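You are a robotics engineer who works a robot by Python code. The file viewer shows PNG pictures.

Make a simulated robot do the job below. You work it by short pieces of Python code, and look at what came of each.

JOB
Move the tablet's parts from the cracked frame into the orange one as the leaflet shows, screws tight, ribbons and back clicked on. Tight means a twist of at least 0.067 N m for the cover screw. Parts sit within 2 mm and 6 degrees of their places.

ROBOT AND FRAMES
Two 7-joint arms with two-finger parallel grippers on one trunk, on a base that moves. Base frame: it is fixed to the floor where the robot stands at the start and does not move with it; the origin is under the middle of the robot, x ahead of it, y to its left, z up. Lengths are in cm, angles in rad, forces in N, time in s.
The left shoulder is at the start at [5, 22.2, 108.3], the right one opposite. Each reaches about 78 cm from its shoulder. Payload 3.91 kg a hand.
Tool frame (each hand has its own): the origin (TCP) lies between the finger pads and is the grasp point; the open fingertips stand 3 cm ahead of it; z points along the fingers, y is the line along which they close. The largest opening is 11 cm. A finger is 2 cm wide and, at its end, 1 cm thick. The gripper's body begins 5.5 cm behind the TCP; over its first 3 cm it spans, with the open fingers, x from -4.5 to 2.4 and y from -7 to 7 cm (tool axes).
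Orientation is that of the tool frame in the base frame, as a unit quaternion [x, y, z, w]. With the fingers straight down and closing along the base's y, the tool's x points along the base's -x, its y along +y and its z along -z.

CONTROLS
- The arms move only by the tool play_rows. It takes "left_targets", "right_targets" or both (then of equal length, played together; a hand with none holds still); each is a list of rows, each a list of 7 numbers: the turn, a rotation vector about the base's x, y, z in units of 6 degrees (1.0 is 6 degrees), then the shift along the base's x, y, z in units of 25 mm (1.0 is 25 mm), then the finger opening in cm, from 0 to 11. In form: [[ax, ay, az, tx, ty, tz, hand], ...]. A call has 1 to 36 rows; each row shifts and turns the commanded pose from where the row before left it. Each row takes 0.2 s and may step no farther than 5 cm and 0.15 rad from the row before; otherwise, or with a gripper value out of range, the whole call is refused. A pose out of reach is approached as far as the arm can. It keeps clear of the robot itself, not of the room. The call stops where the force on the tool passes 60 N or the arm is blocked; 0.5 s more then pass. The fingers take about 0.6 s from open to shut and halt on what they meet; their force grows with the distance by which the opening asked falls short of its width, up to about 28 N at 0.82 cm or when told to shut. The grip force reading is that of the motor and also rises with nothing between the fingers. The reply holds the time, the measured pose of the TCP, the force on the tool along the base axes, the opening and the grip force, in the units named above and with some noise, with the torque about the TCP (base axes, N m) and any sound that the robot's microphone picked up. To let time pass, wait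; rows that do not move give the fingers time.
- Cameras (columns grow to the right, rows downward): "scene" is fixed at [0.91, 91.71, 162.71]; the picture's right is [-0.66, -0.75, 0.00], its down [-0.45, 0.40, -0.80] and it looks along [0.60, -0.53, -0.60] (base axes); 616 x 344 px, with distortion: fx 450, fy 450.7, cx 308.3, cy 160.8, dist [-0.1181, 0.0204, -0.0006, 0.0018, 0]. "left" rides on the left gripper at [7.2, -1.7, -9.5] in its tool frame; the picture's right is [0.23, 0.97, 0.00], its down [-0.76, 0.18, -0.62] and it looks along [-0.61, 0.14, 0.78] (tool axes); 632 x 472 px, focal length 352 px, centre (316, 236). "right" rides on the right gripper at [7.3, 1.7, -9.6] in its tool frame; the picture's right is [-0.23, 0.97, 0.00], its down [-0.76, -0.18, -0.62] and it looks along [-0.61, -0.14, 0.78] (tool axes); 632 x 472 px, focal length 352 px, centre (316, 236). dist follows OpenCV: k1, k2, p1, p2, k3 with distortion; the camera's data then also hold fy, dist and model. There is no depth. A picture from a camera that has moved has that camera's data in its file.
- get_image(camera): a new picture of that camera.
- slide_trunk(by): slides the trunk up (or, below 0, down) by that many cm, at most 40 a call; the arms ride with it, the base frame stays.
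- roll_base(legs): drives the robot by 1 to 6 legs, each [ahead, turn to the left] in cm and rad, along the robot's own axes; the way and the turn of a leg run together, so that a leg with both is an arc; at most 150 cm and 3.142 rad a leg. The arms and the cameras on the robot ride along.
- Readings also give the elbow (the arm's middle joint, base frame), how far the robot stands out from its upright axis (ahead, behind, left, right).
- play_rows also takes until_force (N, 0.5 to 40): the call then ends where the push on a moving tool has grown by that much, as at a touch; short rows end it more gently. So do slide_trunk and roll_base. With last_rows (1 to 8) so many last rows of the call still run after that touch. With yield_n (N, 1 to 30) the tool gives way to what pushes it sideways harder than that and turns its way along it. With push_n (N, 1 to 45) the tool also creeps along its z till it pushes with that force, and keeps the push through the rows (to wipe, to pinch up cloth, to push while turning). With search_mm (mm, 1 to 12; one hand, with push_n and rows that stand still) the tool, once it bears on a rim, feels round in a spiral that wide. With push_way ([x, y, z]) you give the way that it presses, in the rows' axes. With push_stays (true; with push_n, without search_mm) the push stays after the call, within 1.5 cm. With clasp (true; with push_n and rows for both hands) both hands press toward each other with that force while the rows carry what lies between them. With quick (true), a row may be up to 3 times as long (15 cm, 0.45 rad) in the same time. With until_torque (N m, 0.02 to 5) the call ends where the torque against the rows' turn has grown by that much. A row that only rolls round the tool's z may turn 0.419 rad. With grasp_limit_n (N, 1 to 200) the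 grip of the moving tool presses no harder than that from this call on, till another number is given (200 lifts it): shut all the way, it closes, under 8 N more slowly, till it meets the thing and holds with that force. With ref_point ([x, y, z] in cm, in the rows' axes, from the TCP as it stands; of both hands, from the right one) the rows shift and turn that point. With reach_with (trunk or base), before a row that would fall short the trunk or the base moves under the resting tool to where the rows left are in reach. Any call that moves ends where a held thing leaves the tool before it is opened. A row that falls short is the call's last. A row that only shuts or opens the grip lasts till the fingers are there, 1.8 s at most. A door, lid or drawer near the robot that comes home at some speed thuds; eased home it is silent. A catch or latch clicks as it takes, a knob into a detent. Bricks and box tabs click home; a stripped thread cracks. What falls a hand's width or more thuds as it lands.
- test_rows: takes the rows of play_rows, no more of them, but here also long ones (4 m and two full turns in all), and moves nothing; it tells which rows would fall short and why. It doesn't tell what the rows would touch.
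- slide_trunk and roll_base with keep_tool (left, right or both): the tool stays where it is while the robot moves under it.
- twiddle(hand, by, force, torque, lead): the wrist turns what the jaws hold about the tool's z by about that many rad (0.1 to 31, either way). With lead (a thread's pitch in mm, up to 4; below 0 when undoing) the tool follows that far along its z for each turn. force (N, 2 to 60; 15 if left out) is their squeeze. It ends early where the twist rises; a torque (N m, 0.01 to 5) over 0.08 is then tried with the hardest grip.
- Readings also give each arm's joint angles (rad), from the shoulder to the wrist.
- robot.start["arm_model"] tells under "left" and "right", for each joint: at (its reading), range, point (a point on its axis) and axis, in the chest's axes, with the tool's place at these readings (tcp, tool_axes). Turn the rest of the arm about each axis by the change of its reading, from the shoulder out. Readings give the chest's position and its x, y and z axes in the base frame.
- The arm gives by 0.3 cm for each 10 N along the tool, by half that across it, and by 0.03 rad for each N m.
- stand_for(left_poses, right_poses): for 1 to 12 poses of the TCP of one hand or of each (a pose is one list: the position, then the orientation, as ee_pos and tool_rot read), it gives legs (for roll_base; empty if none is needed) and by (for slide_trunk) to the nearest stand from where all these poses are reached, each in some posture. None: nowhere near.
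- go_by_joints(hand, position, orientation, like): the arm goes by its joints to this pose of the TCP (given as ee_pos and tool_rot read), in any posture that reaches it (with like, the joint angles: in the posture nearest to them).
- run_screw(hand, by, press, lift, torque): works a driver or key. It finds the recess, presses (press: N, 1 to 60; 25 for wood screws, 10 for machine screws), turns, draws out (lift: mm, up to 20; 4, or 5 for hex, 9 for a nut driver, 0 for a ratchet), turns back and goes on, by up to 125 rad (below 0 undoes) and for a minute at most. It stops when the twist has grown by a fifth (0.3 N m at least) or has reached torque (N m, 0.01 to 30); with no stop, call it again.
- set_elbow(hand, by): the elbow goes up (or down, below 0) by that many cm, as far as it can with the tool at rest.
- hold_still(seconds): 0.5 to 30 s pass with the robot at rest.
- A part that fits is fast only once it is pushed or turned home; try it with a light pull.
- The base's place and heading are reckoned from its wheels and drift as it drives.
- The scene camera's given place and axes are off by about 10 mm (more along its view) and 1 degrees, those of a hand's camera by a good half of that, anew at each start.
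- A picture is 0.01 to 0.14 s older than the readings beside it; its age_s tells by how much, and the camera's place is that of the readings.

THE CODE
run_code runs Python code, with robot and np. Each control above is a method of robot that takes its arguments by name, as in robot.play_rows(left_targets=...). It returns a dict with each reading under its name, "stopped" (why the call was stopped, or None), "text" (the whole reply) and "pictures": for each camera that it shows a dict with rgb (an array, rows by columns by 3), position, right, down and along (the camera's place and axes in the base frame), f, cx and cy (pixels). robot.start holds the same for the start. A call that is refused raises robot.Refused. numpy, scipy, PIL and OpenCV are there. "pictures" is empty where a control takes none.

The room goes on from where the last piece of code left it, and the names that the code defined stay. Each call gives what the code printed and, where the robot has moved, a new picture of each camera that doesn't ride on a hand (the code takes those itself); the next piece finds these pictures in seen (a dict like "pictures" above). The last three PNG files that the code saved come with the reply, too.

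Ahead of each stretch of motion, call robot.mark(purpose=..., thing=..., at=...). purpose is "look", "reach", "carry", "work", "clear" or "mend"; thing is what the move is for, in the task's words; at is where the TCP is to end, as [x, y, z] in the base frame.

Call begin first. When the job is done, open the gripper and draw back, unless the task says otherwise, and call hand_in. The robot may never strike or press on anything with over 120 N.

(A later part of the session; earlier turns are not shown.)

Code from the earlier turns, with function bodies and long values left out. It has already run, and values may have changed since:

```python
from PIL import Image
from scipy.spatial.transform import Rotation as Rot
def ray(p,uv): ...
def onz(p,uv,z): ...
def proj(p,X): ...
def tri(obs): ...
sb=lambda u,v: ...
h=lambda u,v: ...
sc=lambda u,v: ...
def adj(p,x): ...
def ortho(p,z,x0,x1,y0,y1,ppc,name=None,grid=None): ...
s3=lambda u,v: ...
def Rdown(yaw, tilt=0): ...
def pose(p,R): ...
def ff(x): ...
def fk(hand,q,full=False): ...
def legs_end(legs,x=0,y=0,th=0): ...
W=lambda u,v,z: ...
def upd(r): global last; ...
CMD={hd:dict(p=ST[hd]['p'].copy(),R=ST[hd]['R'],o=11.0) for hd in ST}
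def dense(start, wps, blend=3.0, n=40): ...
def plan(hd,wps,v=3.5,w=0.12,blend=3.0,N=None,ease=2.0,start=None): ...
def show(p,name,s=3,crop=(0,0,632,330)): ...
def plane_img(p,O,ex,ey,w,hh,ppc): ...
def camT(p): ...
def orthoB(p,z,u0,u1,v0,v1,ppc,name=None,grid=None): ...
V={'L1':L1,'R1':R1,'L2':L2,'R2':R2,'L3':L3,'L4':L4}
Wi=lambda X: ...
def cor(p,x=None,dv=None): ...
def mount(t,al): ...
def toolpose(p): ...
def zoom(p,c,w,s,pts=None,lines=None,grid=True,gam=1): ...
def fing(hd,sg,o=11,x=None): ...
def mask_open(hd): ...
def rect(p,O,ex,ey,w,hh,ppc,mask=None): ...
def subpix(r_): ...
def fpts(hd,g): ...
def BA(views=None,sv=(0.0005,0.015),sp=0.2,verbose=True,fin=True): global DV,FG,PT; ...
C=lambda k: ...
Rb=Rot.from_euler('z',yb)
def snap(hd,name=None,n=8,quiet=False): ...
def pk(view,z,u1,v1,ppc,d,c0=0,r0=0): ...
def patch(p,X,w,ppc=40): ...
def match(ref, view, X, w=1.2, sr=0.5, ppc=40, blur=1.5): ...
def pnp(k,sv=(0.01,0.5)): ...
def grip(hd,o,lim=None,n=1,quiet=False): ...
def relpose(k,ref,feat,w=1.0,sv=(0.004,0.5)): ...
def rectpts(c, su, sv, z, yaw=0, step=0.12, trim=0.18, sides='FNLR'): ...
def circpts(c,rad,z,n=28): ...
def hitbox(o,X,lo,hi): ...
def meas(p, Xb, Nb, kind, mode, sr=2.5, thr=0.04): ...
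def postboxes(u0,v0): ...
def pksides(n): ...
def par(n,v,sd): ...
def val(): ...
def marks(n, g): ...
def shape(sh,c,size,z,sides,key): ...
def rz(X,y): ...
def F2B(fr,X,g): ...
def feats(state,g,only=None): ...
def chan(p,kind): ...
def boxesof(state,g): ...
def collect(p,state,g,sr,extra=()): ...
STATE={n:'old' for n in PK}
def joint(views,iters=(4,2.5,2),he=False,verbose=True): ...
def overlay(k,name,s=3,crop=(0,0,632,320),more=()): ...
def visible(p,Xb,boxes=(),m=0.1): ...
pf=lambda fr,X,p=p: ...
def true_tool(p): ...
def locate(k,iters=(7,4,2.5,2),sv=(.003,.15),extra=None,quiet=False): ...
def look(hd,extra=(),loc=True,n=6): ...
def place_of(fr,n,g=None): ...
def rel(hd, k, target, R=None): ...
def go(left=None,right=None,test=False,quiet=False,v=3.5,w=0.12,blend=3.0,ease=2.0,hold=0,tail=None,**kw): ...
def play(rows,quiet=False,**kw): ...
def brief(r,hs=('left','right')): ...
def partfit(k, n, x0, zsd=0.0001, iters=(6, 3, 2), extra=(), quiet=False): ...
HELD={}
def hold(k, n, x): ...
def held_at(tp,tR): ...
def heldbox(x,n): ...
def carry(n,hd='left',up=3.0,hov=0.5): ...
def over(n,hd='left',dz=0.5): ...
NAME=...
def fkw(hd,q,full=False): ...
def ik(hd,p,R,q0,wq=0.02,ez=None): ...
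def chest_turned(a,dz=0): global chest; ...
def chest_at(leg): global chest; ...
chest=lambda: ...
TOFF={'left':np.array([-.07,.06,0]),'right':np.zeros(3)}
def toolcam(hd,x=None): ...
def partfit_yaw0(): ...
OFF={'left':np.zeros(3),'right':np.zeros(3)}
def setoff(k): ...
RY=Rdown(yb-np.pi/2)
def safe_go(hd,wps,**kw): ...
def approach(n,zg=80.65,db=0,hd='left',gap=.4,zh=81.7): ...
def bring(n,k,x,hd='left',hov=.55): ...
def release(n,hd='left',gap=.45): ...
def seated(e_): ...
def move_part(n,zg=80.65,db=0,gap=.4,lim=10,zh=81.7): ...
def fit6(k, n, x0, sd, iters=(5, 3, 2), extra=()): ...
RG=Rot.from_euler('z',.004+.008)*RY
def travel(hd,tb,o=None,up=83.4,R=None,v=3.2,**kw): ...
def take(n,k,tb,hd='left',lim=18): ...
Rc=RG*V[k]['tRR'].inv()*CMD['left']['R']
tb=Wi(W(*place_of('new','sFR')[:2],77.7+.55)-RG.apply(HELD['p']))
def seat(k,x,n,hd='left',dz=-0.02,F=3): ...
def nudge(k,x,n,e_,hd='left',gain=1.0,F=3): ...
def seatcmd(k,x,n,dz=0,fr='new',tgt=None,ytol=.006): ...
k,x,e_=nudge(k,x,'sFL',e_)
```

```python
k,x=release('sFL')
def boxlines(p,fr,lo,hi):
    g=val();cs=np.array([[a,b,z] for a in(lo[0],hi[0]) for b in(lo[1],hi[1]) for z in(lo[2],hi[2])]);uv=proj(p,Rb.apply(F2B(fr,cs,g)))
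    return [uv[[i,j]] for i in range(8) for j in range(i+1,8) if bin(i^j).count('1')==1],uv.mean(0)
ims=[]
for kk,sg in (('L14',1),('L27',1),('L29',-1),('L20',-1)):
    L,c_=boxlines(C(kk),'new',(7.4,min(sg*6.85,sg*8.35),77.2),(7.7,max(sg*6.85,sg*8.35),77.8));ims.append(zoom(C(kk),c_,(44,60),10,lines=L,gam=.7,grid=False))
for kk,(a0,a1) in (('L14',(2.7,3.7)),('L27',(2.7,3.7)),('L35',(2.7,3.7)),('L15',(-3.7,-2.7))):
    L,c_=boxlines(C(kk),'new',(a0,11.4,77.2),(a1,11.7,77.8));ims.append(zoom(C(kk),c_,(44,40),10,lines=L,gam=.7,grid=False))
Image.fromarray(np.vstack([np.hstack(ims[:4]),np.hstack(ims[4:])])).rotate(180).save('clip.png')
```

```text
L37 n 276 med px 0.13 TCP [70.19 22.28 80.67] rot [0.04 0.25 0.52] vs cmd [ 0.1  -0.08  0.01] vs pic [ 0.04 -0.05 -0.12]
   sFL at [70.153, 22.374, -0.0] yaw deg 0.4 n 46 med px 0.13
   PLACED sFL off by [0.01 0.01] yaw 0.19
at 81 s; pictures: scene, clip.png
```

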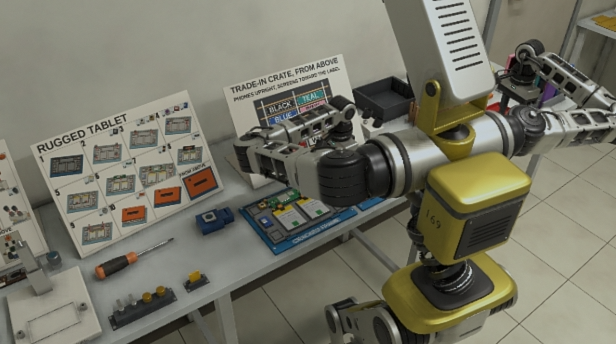

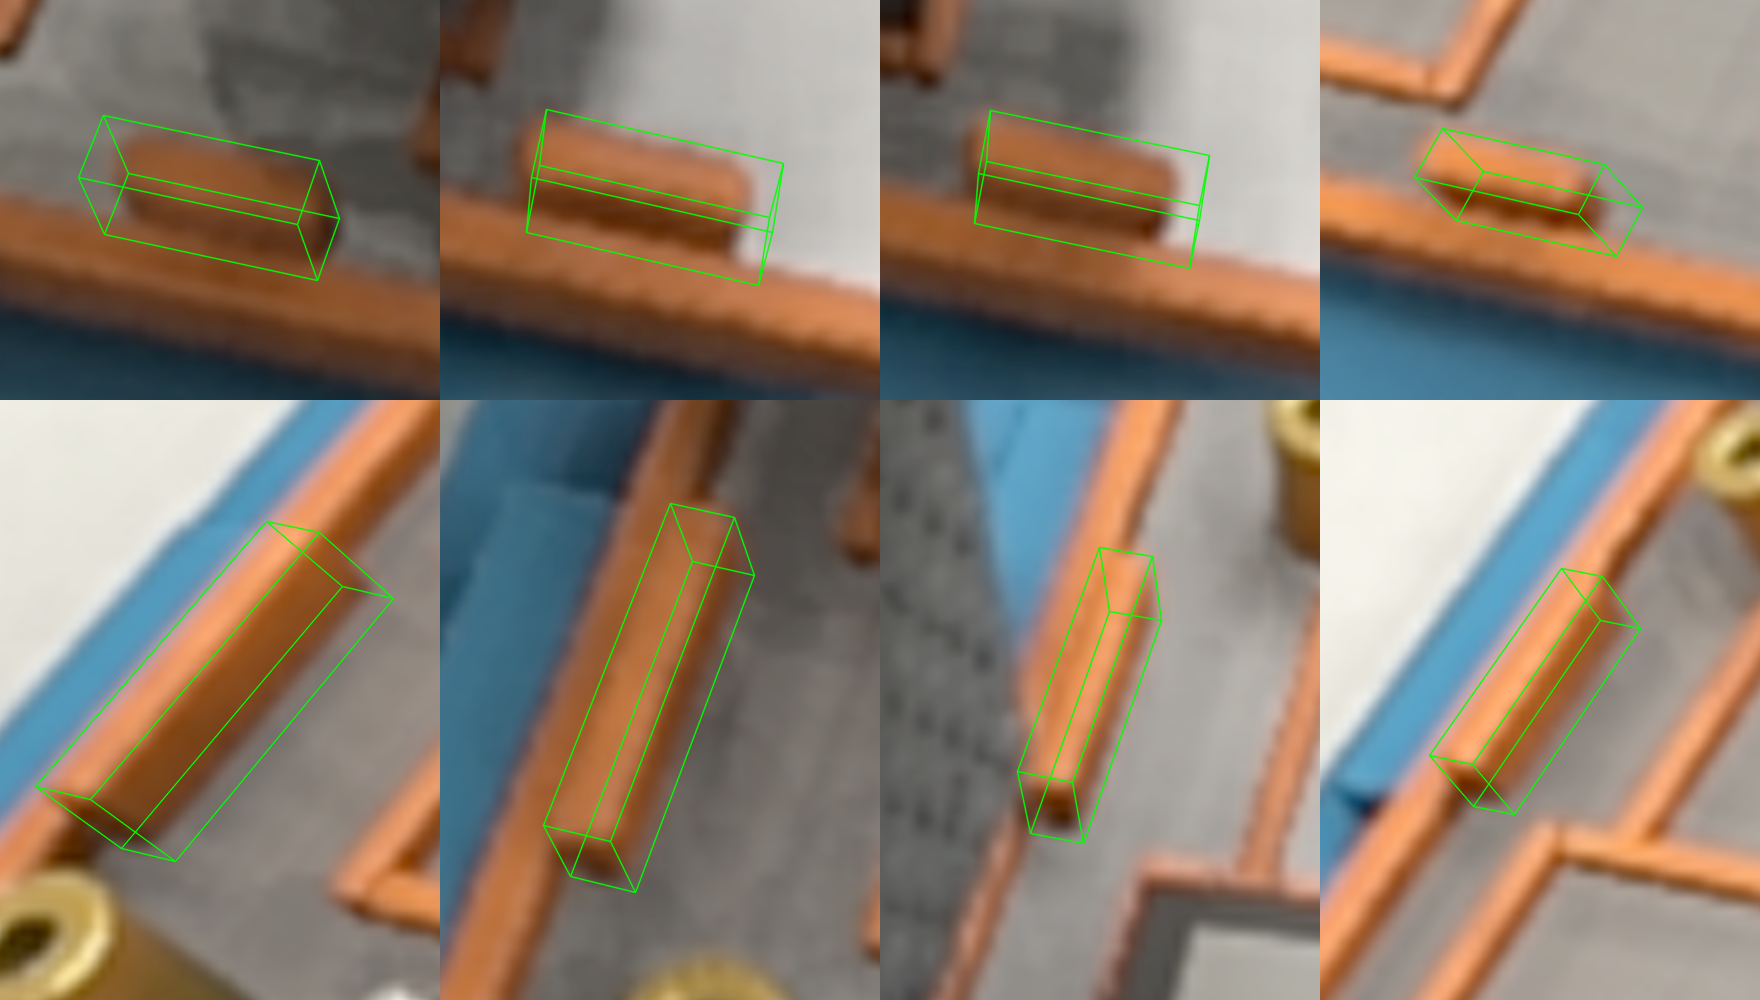

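```python
def take(n,k,tb,hd='left',lim=18):
    c,Rc=rel(hd,k,tb,RG)
    if np.degrees((Rc*CMD[hd]['R'].inv()).magnitude())<.55: Rc=CMD[hd]['R']
    r=go(**{hd:[(np.r_[c[:2],CMD[hd]['p'][2]-.25],Rc,None,.01),(c,Rc,None)]},v=.4,ease=0,until_force=4,quiet=True)
    if r['stopped']: raise RuntimeError('touch on the way down')
    grip(hd,0,lim)
    STATE[n]='hand';x0=np.r_[place_of('old',n)[:2],0,.004]
    k=look(hd,extra=heldbox(x0,n));setoff(k);x=partfit(k,n,x0);print('   from its seat',x[:2]-x0[:2]);hold(k,n,x);return k,x
def seated(e_): return abs(e_[2])<.09 and np.abs(e_[:2]).max()<.075
def put(n,k,x,e_,gap=.4):
    if np.abs(e_[:2]).max()>.25: overlay(k,'chk_%s.png'%k,more=[partfit.pts]);raise RuntimeError('far off')
    k,x,e_=seat(k,x,n)
    if not seated(e_) and np.abs(e_[:2]).max()<.15 and e_[2]>-.25: k,x,e_=nudge(k,x,n,e_)
    if not seated(e_): overlay(k,'chk_%s.png'%k,more=[partfit.pts]);globals().update(k=k,x=x,e_=e_);raise RuntimeError('not seated')
    k,x=release(n,gap=gap);overlay(k,'%s.png'%k,s=2.5,crop=(100,20,632,280),more=[partfit.pts]);return k,x
k,tb=approach('white',80.68,.055,gap=.4,zh=81.9)
overlay(k,'%s.png'%k,s=2.5,crop=(100,20,632,280))
k,x=take('white',k,tb);k,x,e_=bring('white',k,x,hov=.6)
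overlay(k,'%s.png'%k,s=5,crop=(180,60,480,230),more=[partfit.pts]);print('fingers b',Wi(V[k]['tt'])[1]+e_[1]-place_of('new','white')[1]-7.6)
```

```text
left read [70.07 33.49 81.87] F [-0.7 -0.3  0.3] T [-0.02, -0.03, -0.01] open 1.64 gf 0.1 t 82.6
L38 n 350 med px 0.16 TCP [70.09 33.1  81.96] rot [0.39 0.33 0.5 ] vs cmd [0.08 0.01 0.07] vs pic [ 0.02 -0.16  0.07]
   off target [-0.02  0.09] q [ 1.18  0.75 -1.37  2.    1.29 -1.63 -0.14]
left read [69.96 33.27 80.62] F [0.1 0.1 0.1] T [-0.01, 0.02, 0.03] open 1.12 gf 18.7 t 84.4
L39 n 313 med px 0.17 TCP [70.1  33.   80.61] rot [0.25 0.1  0.51] vs cmd [ 0.07 -0.01  0.01] vs pic [ 0.02 -0.09  0.  ]
   white at [70.062, 32.979, -0.0] yaw deg 0.23 n 24 med px 0.2
   from its seat [-0.04  0.02]
left read [70.32  5.21 81.1 ] F [ 0.2 -0.6 -0.5] T [-0.01, -0.02, 0.02] open 1.12 gf 18.6 t 87.4
L40 n 333 med px 0.11 TCP [70.31  4.89 81.18] rot [ 0.35 -0.02  0.54] vs cmd [ 0.14 -0.1  -0.02] vs pic [ 0.04 -0.09  0.07]
   white at [70.279, 4.873, 0.569] yaw deg 0.26 n 24 med px 0.14
   slip in hand [-0. -0.] to go [-0.069, 0.089, -0.569] yaw deg -0.05
fingers b -7.588073915830804
at 87 s; pictures: scene, L38.png, L40.png
```

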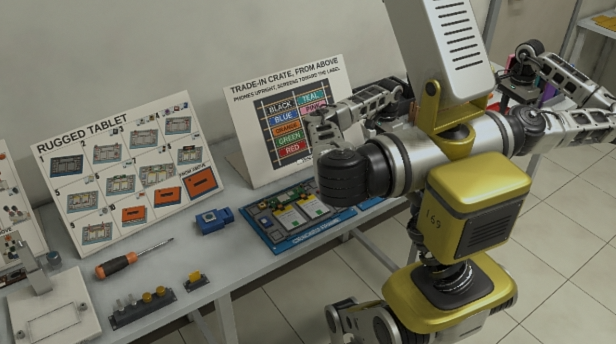

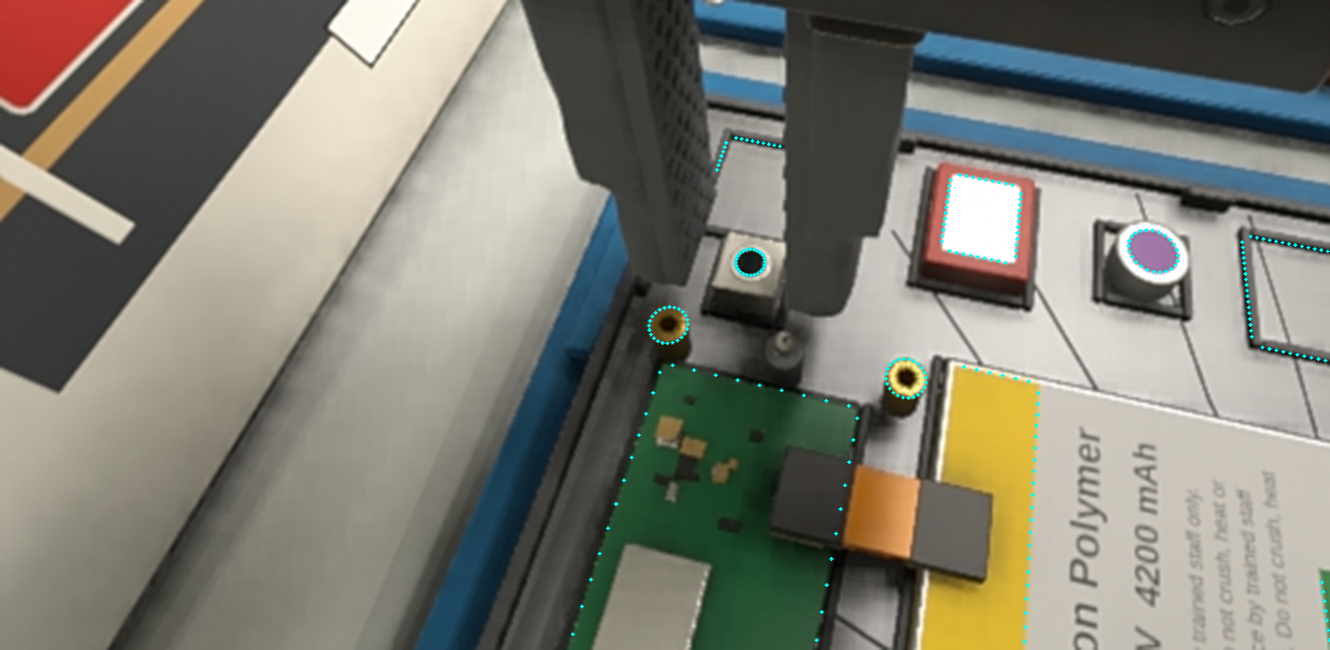

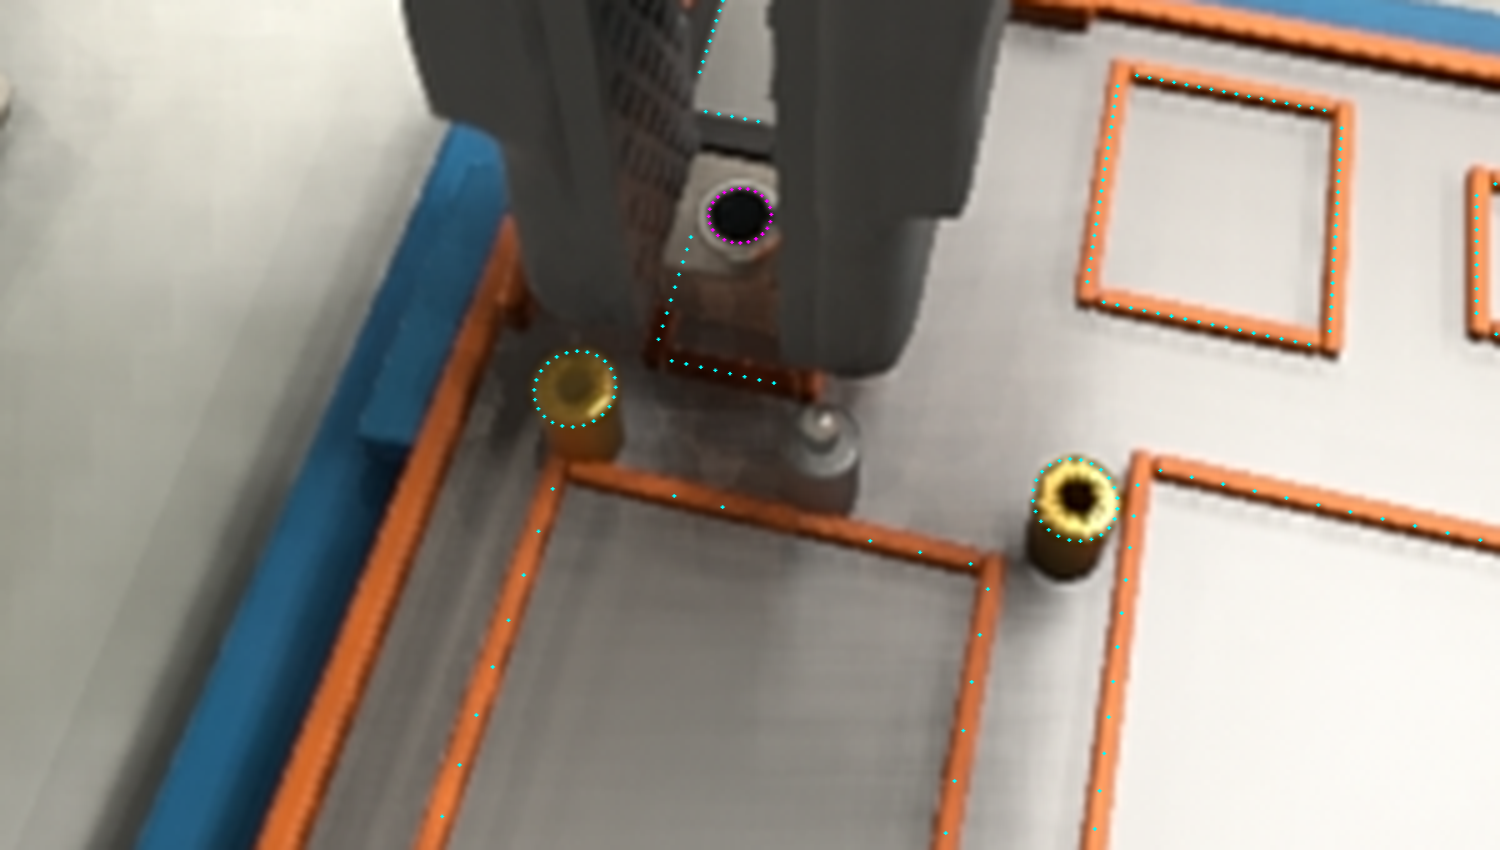

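```python
k,x=put('white',k,x,e_,gap=.3)
k,tb=approach('gold',80.84,-.075,gap=.36,zh=82.0)
k,x=take('gold',k,tb);k,x,e_=bring('gold',k,x,hov=.6)
overlay(k,'%s.png'%k,s=5,crop=(180,60,480,230),more=[partfit.pts]);print('fingers b',Wi(V[k]['tt'])[1]+e_[1]-place_of('new','gold')[1]+7.6)
```

```text
L41 n 330 med px 0.12 TCP [70.19  5.04 80.67] rot [ 0.3  -0.04  0.57] vs cmd [ 0.09 -0.04  0.05] vs pic [-0.01 -0.13  0.06]
   white at [70.161, 5.024, 0.057] yaw deg 0.29 n 24 med px 0.15
   slip in hand [-0. -0.] to go [0.049, -0.061, -0.057] yaw deg -0.08
L42 n 331 med px 0.11 TCP [70.06  5.02 80.65] rot [ 0.32 -0.02  0.57] vs cmd [-0.04 -0.06  0.03] vs pic [-0.07 -0.09  0.04]
   white at [70.165, 4.993, -0.0] yaw deg 0.21 n 24 med px 0.08
   PLACED white off by [-0.04  0.03] yaw -0.0
left read [70.44 48.36 81.97] F [0.7 0.1 0.2] T [0.0, -0.03, 0.01] open 1.91 gf 0.1 t 93.3
L43 n 397 med px 0.18 TCP [70.47 48.03 81.98] rot [0.11 0.11 0.52] vs cmd [ 0.38 -0.11  0.01] vs pic [ 0.25 -0.1  -0.05]
   off target [ 0.43 -0.05] q [ 1.09  1.24 -1.29  2.11  1.34 -1.5  -0.5 ]
left read [69.75 48.47 81.1 ] F [-0.6 -0.4  0.9] T [-0.02, -0.01, -0.01] open 1.91 gf 0.1 t 95.0
   ["stopped in row 4 (left hand): the force on the tool changed by as much as was asked; the commanded pose now lies on the row's line, as far along as the tool got"]
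Traceback (most recent call last):
  File "code62", line 4, in <module>
    k,x=take('gold',k,tb);k,x,e_=bring('gold',k,x,hov=.6)
        ~~~~^^^^^^^^^^^^^
  File "code61", line 6, in take
    if r['stopped']: raise RuntimeError('touch on the way down')
                     ^^^^^^^^^^^^^^^^^^^^^^^^^^^^^^^^^^^^^^^^^^^
RuntimeError: touch on the way down
at 95 s; pictures: scene, L42.png
```

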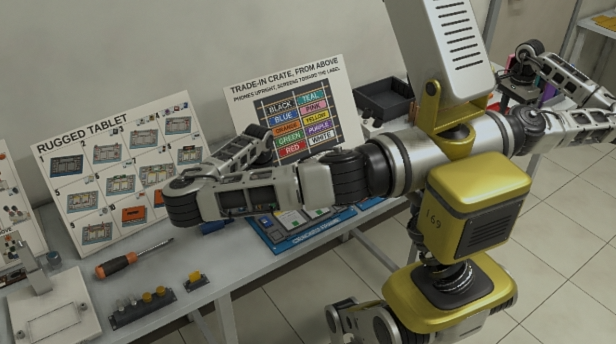

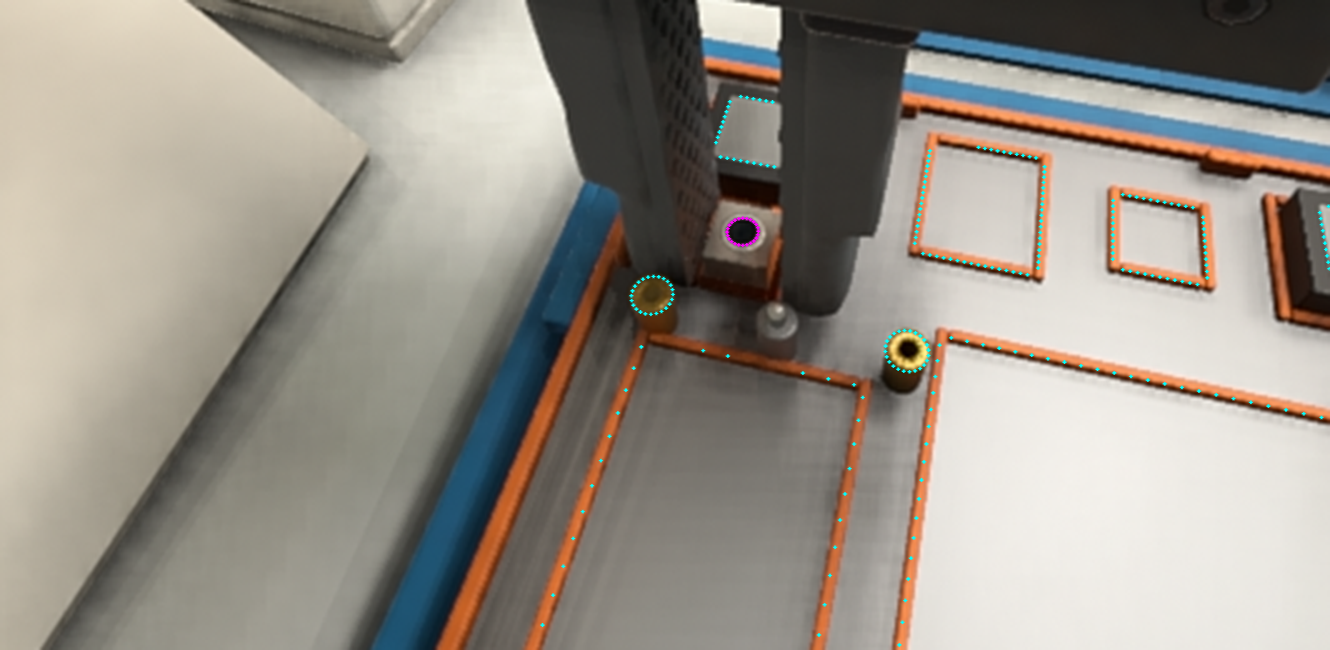

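```python
k=look('left');x=partfit(k,'gold',np.r_[place_of('old','gold')[:2],0,.004]);print(place_of('old','gold'),tb)
overlay(k,'%s.png'%k,s=5,crop=(180,60,480,230),more=[partfit.pts])
```

```text
L44 n 371 med px 0.19 TCP [69.89 48.22 81.13] rot [0.14 0.12 0.54] vs cmd [0.24 0.04 0.03] vs pic [ 0.15 -0.1   0.01]
   gold at [70.043, 48.136, 0.0] yaw deg 0.23 n 24 med px 0.03
[70.04 48.15  0.  ] [70.04 48.08 80.84]
at 95 s; pictures: L44.png
```

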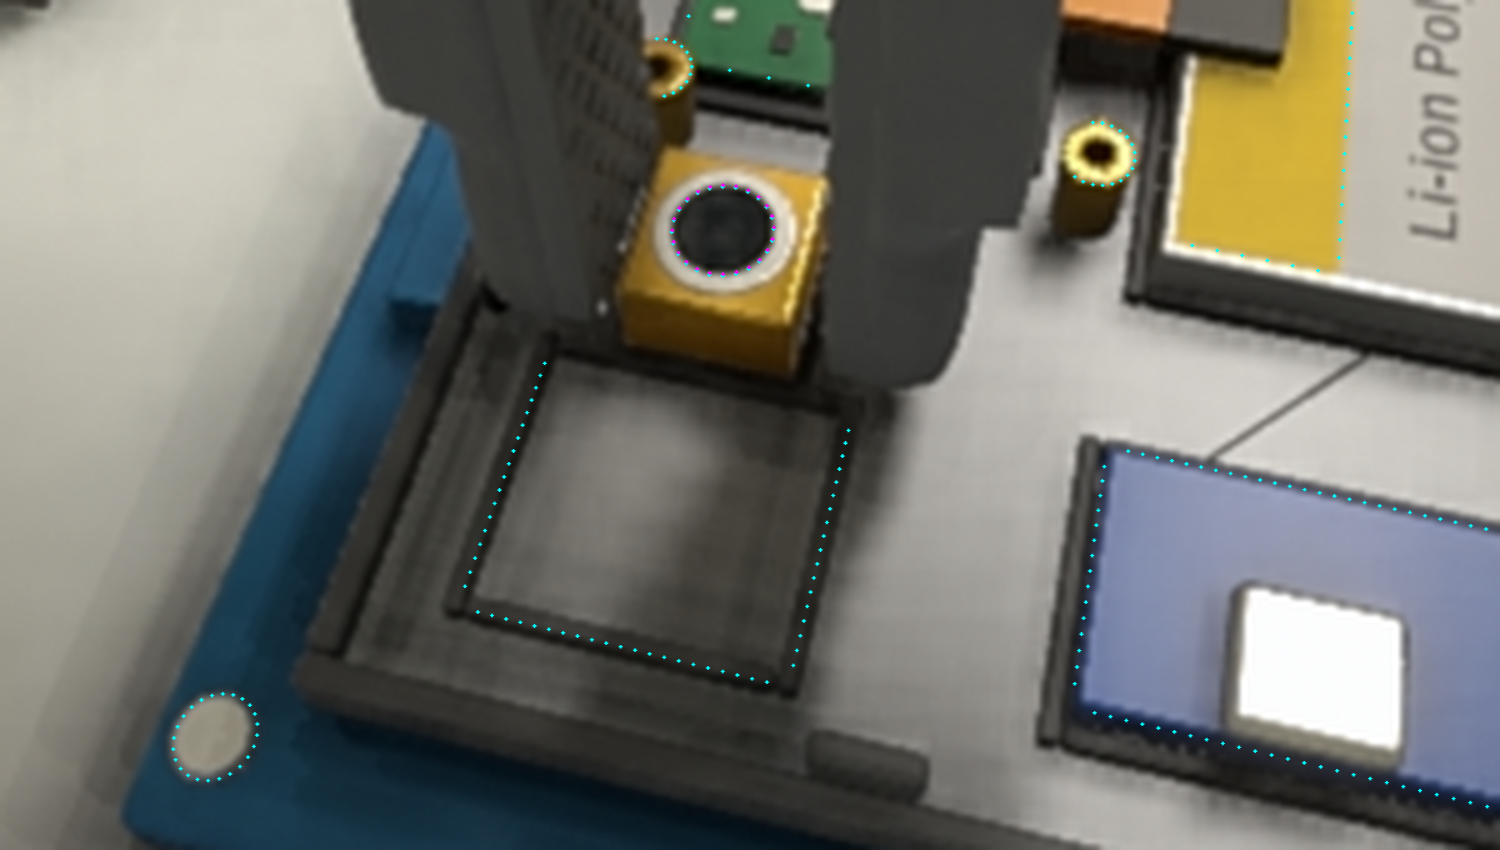

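```python
GAIN=.72
def take(n,k,tb,hd='left',lim=18,gain=None,pre=-.25):
    c,Rc=rel(hd,k,tb,RG);c[:2]=CMD[hd]['p'][:2]+(gain or GAIN)*(c[:2]-CMD[hd]['p'][:2])
    if np.degrees((Rc*CMD[hd]['R'].inv()).magnitude())<.55: Rc=CMD[hd]['R']
    r=go(**{hd:[(np.r_[c[:2],CMD[hd]['p'][2]+pre],Rc,None,.01),(c,Rc,None)]},v=.4 if pre<0 else .15,ease=0,until_force=4,quiet=True)
    if r['stopped']: raise RuntimeError('touch on the way down')
    grip(hd,0,lim)
    STATE[n]='hand';x0=np.r_[place_of('old',n)[:2],0,.004]
    k=look(hd,extra=heldbox(x0,n));setoff(k);x=partfit(k,n,x0);print('   from its seat',x[:2]-x0[:2]);hold(k,n,x);return k,x
def seat(k,x,n,hd='left',dz=-0.02,F=3):
    c,Rc=seatcmd(k,x,n,dz);c[:2]=CMD[hd]['p'][:2]+GAIN*(c[:2]-CMD[hd]['p'][:2])
    mid=c+[0,0,.35-dz]
    wps=[(mid,Rc,None,0.01),(c,Rc,None)] if x[2]>.45 else [(c,Rc,None)]
    r=go(**{hd:wps},v=.2,ease=0,until_force=F,quiet=True)
    return over(n,hd,0)
def setoff(k,w=.5):
    hd=V[k]['hand'];OFF[hd]=(1-w)*OFF[hd]+w*(V[k]['tt']-V[k]['cmd'][0])
k,x=take('gold',k,tb,gain=.9,pre=.04);k,x,e_=bring('gold',k,x,hov=.6)
overlay(k,'%s.png'%k,s=5,crop=(180,60,480,230),more=[partfit.pts]);print('fingers b',Wi(V[k]['tt'])[1]+e_[1]-place_of('new','gold')[1]+7.6)
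```

```text
left read [69.84 48.29 81.12] F [0.1 0.1 0.1] T [0.04, 0.0, -0.02] open 1.91 gf 0.1 t 96.4
   ["stopped in row 4 (left hand): the force on the tool changed by as much as was asked; the commanded pose now lies on the row's line, as far along as the tool got"]
Traceback (most recent call last):
  File "code64", line 19, in <module>
    k,x=take('gold',k,tb,gain=.9,pre=.04);k,x,e_=bring('gold',k,x,hov=.6)
        ~~~~^^^^^^^^^^^^^^^^^^^^^^^^^^^^^
  File "code64", line 7, in take
    if r['stopped']: raise RuntimeError('touch on the way down')
                     ^^^^^^^^^^^^^^^^^^^^^^^^^^^^^^^^^^^^^^^^^^^
RuntimeError: touch on the way down
at 96 s; pictures: scene
```

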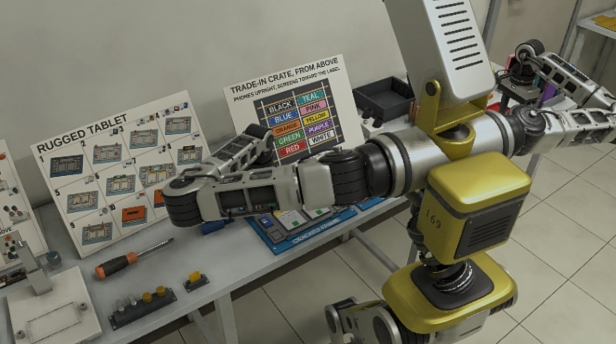

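```python
k=look('left');x=partfit(k,'gold',np.r_[place_of('old','gold')[:2],0,.004]);print(place_of('old','gold'),tb)
p=C(k)
Image.fromarray(zoom(p,(335,185),(150,100),12,lines=fing('left',1,1.91)+fing('left',-1,1.91)+boxlines(p,'old',(4.7,6.8,77.21),(6.3,8.4,78.21))[0],gam=.6,grid=False)).rotate(180).save('g1.png')
```

```text
L45 n 372 med px 0.21 TCP [69.95 48.08 81.1 ] rot [0.13 0.18 0.53] vs cmd [ 0.16  0.02 -0.02] vs pic [ 0.03 -0.16  0.03]
   gold at [70.06, 48.131, 0.0] yaw deg 0.23 n 24 med px 0.07
[70.04 48.15  0.  ] [70.04 48.08 80.84]
at 96 s; pictures: g1.png
```

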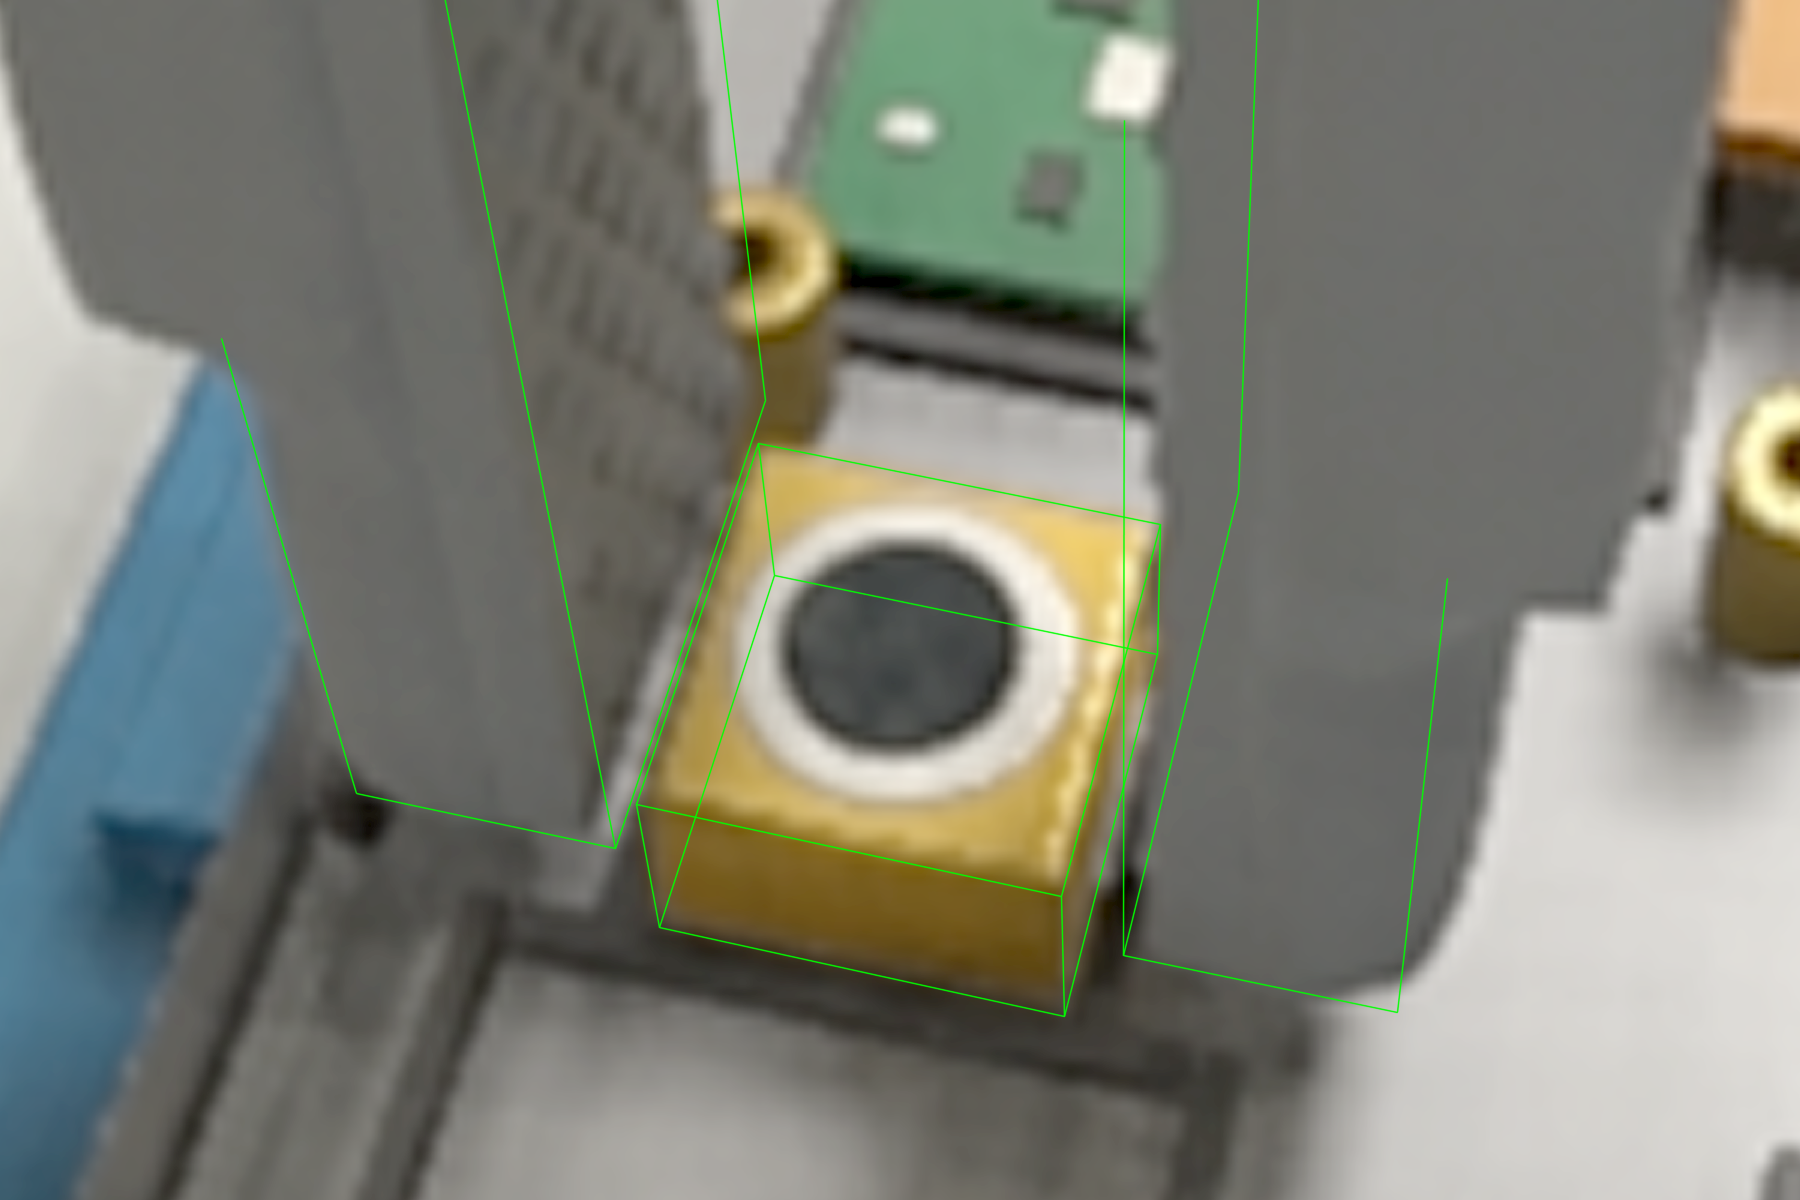

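```python
TOFF['left']=np.array([-.07,.025,0]);locate(k)
robot.mark(purpose='mend',thing='gold camera',at=Rb.apply(tb).tolist())
c,Rc=rel('left',k,tb,RG)
r=go(left=[(np.r_[c[:2],CMD['left']['p'][2]+.12],None,2.3)],v=.15,ease=0,quiet=True)
r=go(left=[(c,None,2.3)],v=.15,ease=0,until_force=4)
k=look('left')
```

```text
L45 n 371 med px 0.22 TCP [69.92 48.07 81.1 ] rot [0.13 0.17 0.53] vs cmd [ 0.13  0.02 -0.02] vs pic [-0.   -0.16  0.03]
left read [69.94 48.12 80.72] F [ 0.3 -0.2 -0.1] T [0.0, 0.01, 0.0] open 2.31 gf 0.1 t 98.2
L46 n 372 med px 0.22 TCP [70.02 47.99 80.78] rot [0.17 0.12 0.52] vs cmd [ 0.1  -0.07 -0.09] vs pic [0.2  0.02 0.02]
at 98 s; pictures: scene
```

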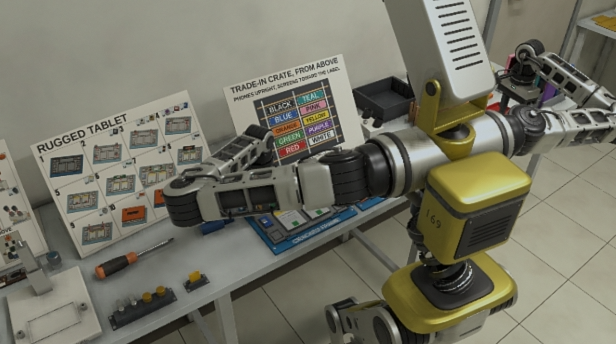

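```python
n='gold'
go(left=[(CMD['left']['p']+W(0.01,.07,0.02),None,None)],ease=0,tail=0,grasp_limit_n=18)
STATE[n]='hand';x0=np.r_[place_of('old',n)[:2],0,.004]
k=look('left',extra=heldbox(x0,n));setoff(k);x=partfit(k,n,x0);hold(k,n,x)
k,x,e_=bring('gold',k,x,hov=.6)
overlay(k,'%s.png'%k,s=5,crop=(180,60,480,230),more=[partfit.pts]);print('fingers b',Wi(V[k]['tt'])[1]+e_[1]-place_of('new','gold')[1]+7.6)
```

```text
left read [70.01 48.46 80.77] F [ 1.1  1.4 -0.2] T [0.01, -0.01, -0.02] open 1.52 gf 12.2 t 98.8
L47 n 349 med px 0.17 TCP [70.   48.13 80.77] rot [0.26 0.09 0.55] vs cmd [ 0.08 -0.   -0.12] vs pic [ 0.01 -0.12 -0.03]
   gold at [70.008, 48.117, 0.0] yaw deg 0.23 n 24 med px 0.04
left read [69.85 20.58 81.39] F [-0.   0.2 -1.1] T [0.0, 0.04, 0.02] open 1.52 gf 17.7 t 101.8
L48 n 305 med px 0.09 TCP [69.93 20.34 81.36] rot [0.23 0.15 0.51] vs cmd [ 0.01  0.11 -0.07] vs pic [-0.03 -0.05 -0.04]
   gold at [69.929, 20.326, 0.588] yaw deg 0.18 n 24 med px 0.03
   slip in hand [ 0. -0.] to go [0.224, -0.163, -0.588] yaw deg 0.03
fingers b 7.614233188766123
at 102 s; pictures: scene, L48.png
```

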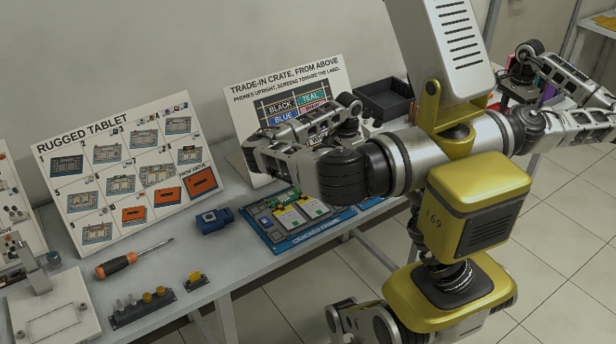

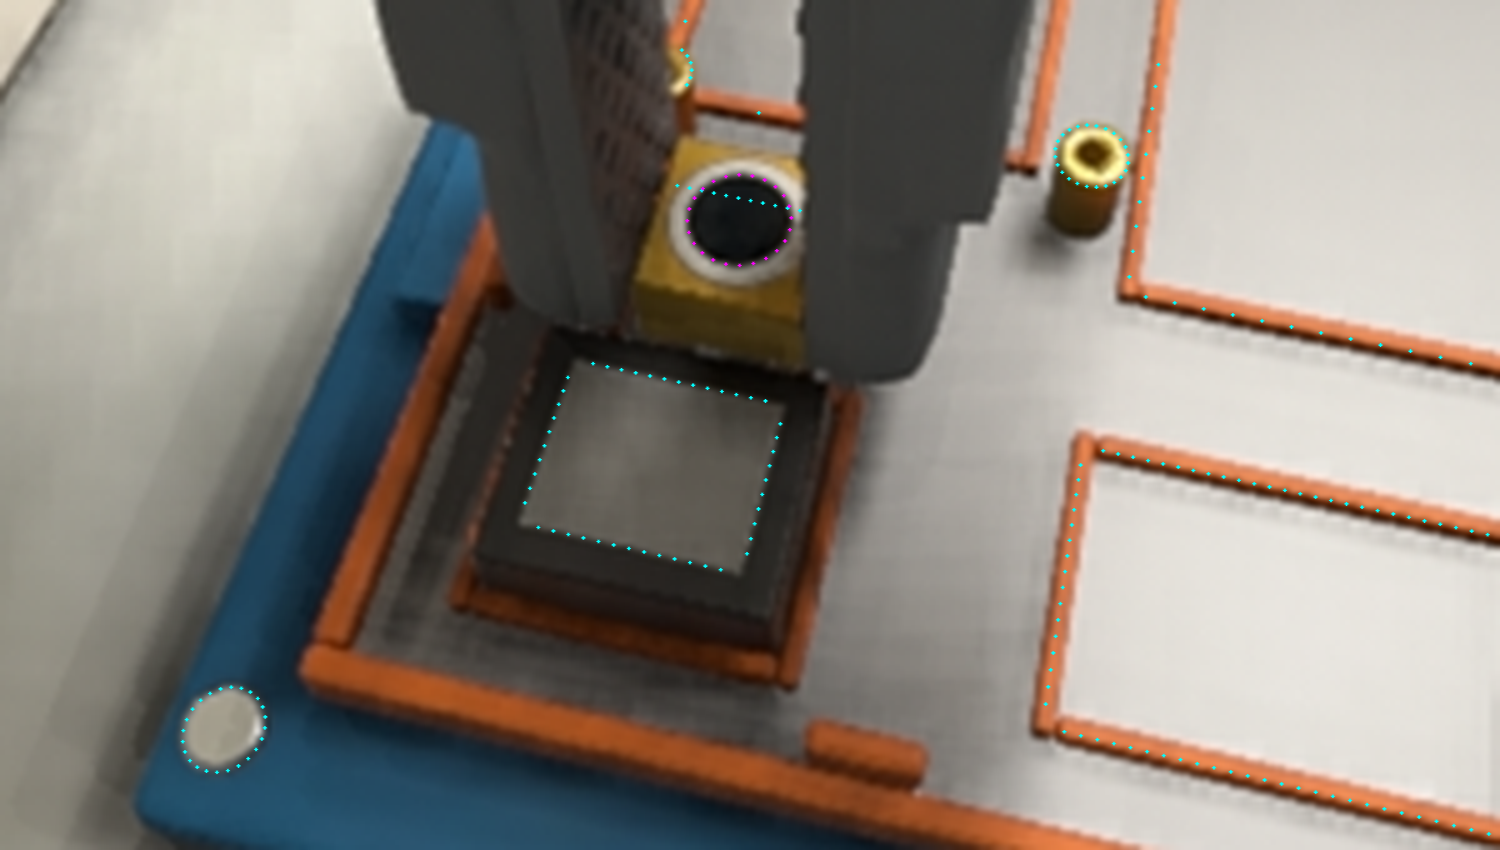

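```python
def align(n,k,x,dz,hd='left',gain=.8):
    c,Rc=seatcmd(k,x,n,dz);c[:2]=CMD[hd]['p'][:2]+gain*(c[:2]-CMD[hd]['p'][:2])
    go(**{hd:[(c,Rc,None)]},v=.2,ease=0,until_force=3,quiet=True);return over(n,hd,dz)
k,x,e_=align('gold',k,x,.43)
k,x=put('gold',k,x,e_,gap=.35)
```

```text
L49 n 311 med px 0.12 TCP [70.1  20.18 81.2 ] rot [0.28 0.14 0.51] vs cmd [-0.    0.08 -0.06] vs pic [ 0.02 -0.12 -0.05]
   gold at [70.101, 20.166, 0.435] yaw deg 0.19 n 24 med px 0.03
   slip in hand [ 0. -0.] to go [0.053, -0.004, -0.435] yaw deg 0.02
left read [69.98 20.37 80.79] F [-0.3  0.2  1. ] T [0.01, 0.03, 0.01] open 1.52 gf 18.5 t 104.0
   ["stopped in row 3 (left hand): the force on the tool changed by as much as was asked; the commanded pose now lies on the row's line, as far along as the tool got"]
L50 n 300 med px 0.12 TCP [70.08 20.1  80.89] rot [0.18 0.13 0.52] vs cmd [-0.05  0.01  0.08] vs pic [-0.05 -0.12 -0.06]
   gold at [70.086, 20.084, 0.119] yaw deg 0.19 n 24 med px 0.03
   slip in hand [ 0. -0.] to go [0.068, 0.078, -0.119] yaw deg 0.02
L51 n 306 med px 0.12 TCP [70.17 20.19 80.79] rot [0.25 0.07 0.49] vs cmd [-0.03  0.02  0.14] vs pic [ 0.01 -0.05 -0.05]
   gold at [70.178, 20.181, 0.02] yaw deg 0.16 n 24 med px 0.03
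   slip in hand [ 0. -0.] to go [-0.024, -0.018, -0.02] yaw deg 0.05
L52 n 308 med px 0.13 TCP [70.17 20.2  80.76] rot [0.26 0.08 0.49] vs cmd [-0.03  0.03  0.11] vs pic [ 0.01 -0.06 -0.07]
   gold at [70.182, 20.179, 0.0] yaw deg 0.21 n 24 med px 0.07
   PLACED gold off by [0.03 0.02] yaw 0.0
at 106 s; pictures: scene, L52.png
```

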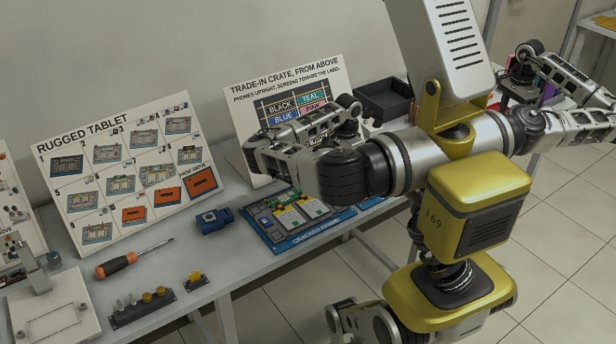

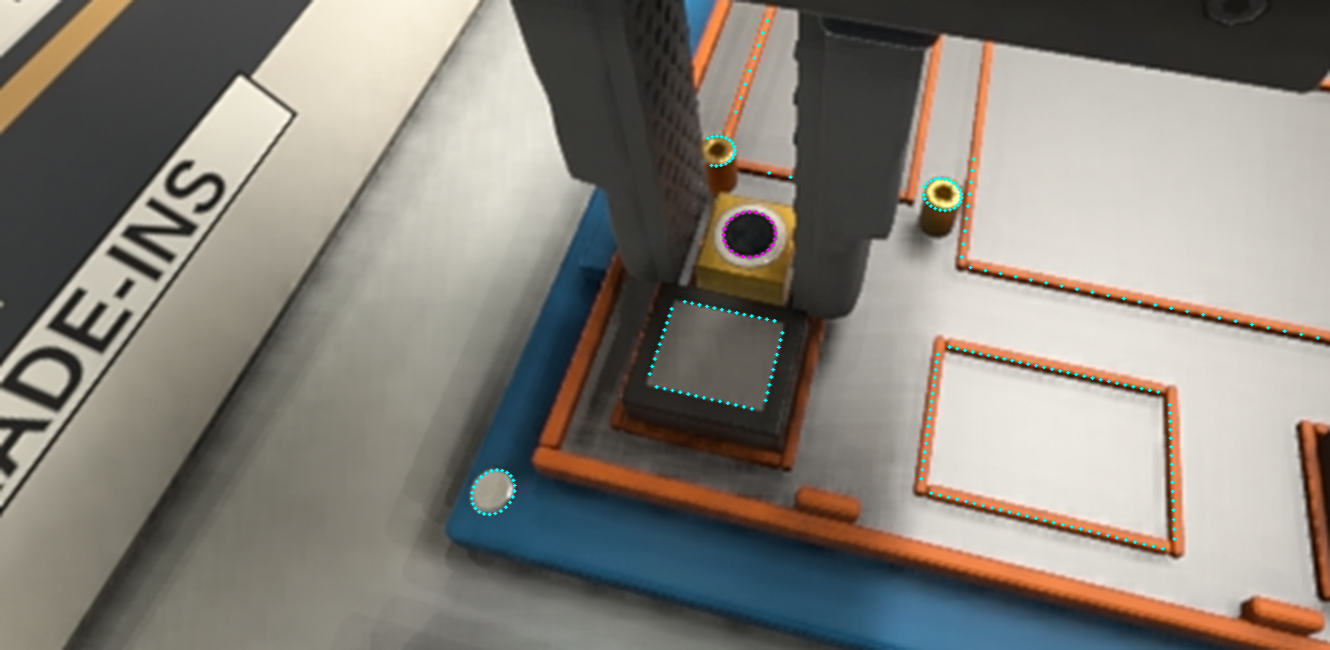

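```python
def bring(n,k,x,hd='left',hov=.45):
    tb=Wi(V[k]['tt'])+np.r_[place_of('new',n)[:2]-x[:2],0]
    robot.mark(purpose='carry',thing=NAME[n],at=Rb.apply(tb).tolist())
    travel(hd,tb+[0,0,hov]);k,x,e_=over(n,hd,hov);setoff(k);return k,x,e_
def put(n,k,x,e_,gap=.4):
    if np.abs(e_[:2]).max()>.5: overlay(k,'chk_%s.png'%k,more=[partfit.pts]);raise RuntimeError('far off')
    if np.abs(e_[:2]).max()>.12: k,x,e_=align(n,k,x,.27)
    k,x,e_=seat(k,x,n)
    if not seated(e_) and np.abs(e_[:2]).max()<.15 and e_[2]>-.25: k,x,e_=nudge(k,x,n,e_)
    if not seated(e_): overlay(k,'chk_%s.png'%k,more=[partfit.pts]);globals().update(k=k,x=x,e_=e_);raise RuntimeError('not seated')
    k,x=release(n,gap=gap);overlay(k,'%s.png'%k,s=2.5,crop=(100,20,632,280),more=[partfit.pts]);return k,x
k,tb=approach('mot',80.58,gap=.6,zh=81.6);k,x=take('mot',k,tb);k,x,e_=bring('mot',k,x);k,x=put('mot',k,x,e_,gap=.35)
k,tb=approach('red',80.58,gap=.7,zh=81.6);k,x=take('red',k,tb);k,x,e_=bring('red',k,x);k,x=put('red',k,x,e_,gap=.35)
```

```text
left read [62.5  30.91 81.64] F [-1.4 -0.4  0. ] T [0.02, 0.0, 0.01] open 2.02 gf 0.0 t 108.1
L53 n 416 med px 0.11 TCP [62.49 30.76 81.73] rot [ 0.14 -0.26  0.57] vs cmd [-0.07 -0.04  0.16] vs pic [ 0.02 -0.05  0.02]
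   off target [-0.12 -0.06] q [ 1.08  0.67 -1.36  2.22  1.2  -1.72  0.12]
left read [62.56 31.05 80.57] F [-0.3 -0.2  0.7] T [0.03, -0.02, 0.01] open 1.26 gf 16.4 t 110.1
L54 n 408 med px 0.15 TCP [62.61 30.83 80.48] rot [ 0.19 -0.2   0.58] vs cmd [-0.05 -0.02  0.06] vs pic [ 0.02 -0.12  0.03]
   mot at [62.623, 30.83, 0.0] yaw deg 0.23 n 24 med px 0.08
   from its seat [0.01 0.01]
left read [62.62  3.07 81.03] F [-0.1 -0.2 -0.9] T [-0.04, -0.01, 0.0] open 1.26 gf 15.9 t 113.4
L55 n 340 med px 0.16 TCP [62.66  2.87 81.04] rot [ 0.27 -0.18  0.54] vs cmd [-0.07  0.03  0.18] vs pic [ 0.02 -0.12  0.07]
   mot at [62.671, 2.874, 0.56] yaw deg 0.19 n 23 med px 0.1
   slip in hand [-0. -0.] to go [0.047, -0.039, -0.56] yaw deg 0.02
left read [62.8   3.02 80.47] F [ 0.6 -0.2  0.8] T [-0.02, 0.02, -0.03] open 1.26 gf 16.0 t 114.7
   ["stopped in row 3 (left hand): the force on the tool changed by as much as was asked; the commanded pose now lies on the row's line, as far along as the tool got"]
L56 n 337 med px 0.17 TCP [62.74  2.82 80.49] rot [ 0.35 -0.12  0.55] vs cmd [-0.02  0.    0.02] vs pic [-0.02 -0.1  -0.07]
   mot at [62.751, 2.821, 0.013] yaw deg 0.19 n 23 med px 0.04
   slip in hand [-0.   -0.01] to go [-0.033, 0.014, -0.013] yaw deg 0.02
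L57 n 319 med px 0.17 TCP [62.71  2.83 80.49] rot [ 0.32 -0.24  0.56] vs cmd [-0.05  0.01  0.02] vs pic [-0.02 -0.1  -0.09]
   mot at [62.756, 2.821, 0.0] yaw deg 0.21 n 24 med px 0.09
   PLACED mot off by [ 0.04 -0.01] yaw 0.0
left read [65.89 31.12 81.59] F [-1.1 -0.   0.5] T [-0.01, 0.02, 0.0] open 2.67 gf 0.0 t 118.6
L58 n 383 med px 0.17 TCP [65.96 30.88 81.58] rot [ 0.01 -0.14  0.54] vs cmd [-0.    0.05  0.06] vs pic [ 0.1  -0.11 -0.15]
   off target [0.05 0.04] q [ 1.14  0.69 -1.38  2.11  1.24 -1.66  0.02]
left read [65.91 31.05 80.49] F [-0.7  0.6 -0.2] T [0.02, 0.01, -0.02] open 1.93 gf 14.4 t 120.2
L59 n 374 med px 0.19 TCP [65.95 30.81 80.62] rot [ 0.11 -0.11  0.5 ] vs cmd [0.01 0.01 0.1 ] vs pic [-0.04 -0.17 -0.05]
   red at [65.955, 30.832, -0.0] yaw deg 0.22 n 41 med px 0.19
   from its seat [ 0.04 -0.01]
left read [66.21  3.3  81.12] F [ 0.5 -0.6 -0.1] T [0.04, 0.01, 0.02] open 1.9 gf 16.5 t 123.4
L60 n 308 med px 0.16 TCP [66.12  2.93 81.07] rot [ 0.15 -0.1   0.49] vs cmd [0.11 0.13 0.08] vs pic [-0.06 -0.1  -0.08]
   red at [66.132, 2.959, 0.445] yaw deg 0.12 n 41 med px 0.17
   slip in hand [0. 0.] to go [-0.115, -0.112, -0.445] yaw deg 0.09
L61 n 310 med px 0.2 TCP [65.97  2.78 80.62] rot [ 0.16 -0.23  0.51] vs cmd [0.03 0.06 0.09] vs pic [-0.08 -0.03  0.04]
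   red at [65.982, 2.81, -0.009] yaw deg 0.25 n 41 med px 0.19
   slip in hand [0. 0.] to go [0.035, 0.037, 0.009] yaw deg -0.04
L62 n 281 med px 0.19 TCP [65.91  2.82 80.6 ] rot [0.49 0.08 0.49] vs cmd [-0.03  0.1   0.07] vs pic [ 0.04 -0.12  0.04]
   red at [65.977, 2.821, -0.0] yaw deg 0.23 n 42 med px 0.19
   PLACED red off by [-0.04 -0.03] yaw 0.02
at 126 s; pictures: scene, L57.png, L62.png
```

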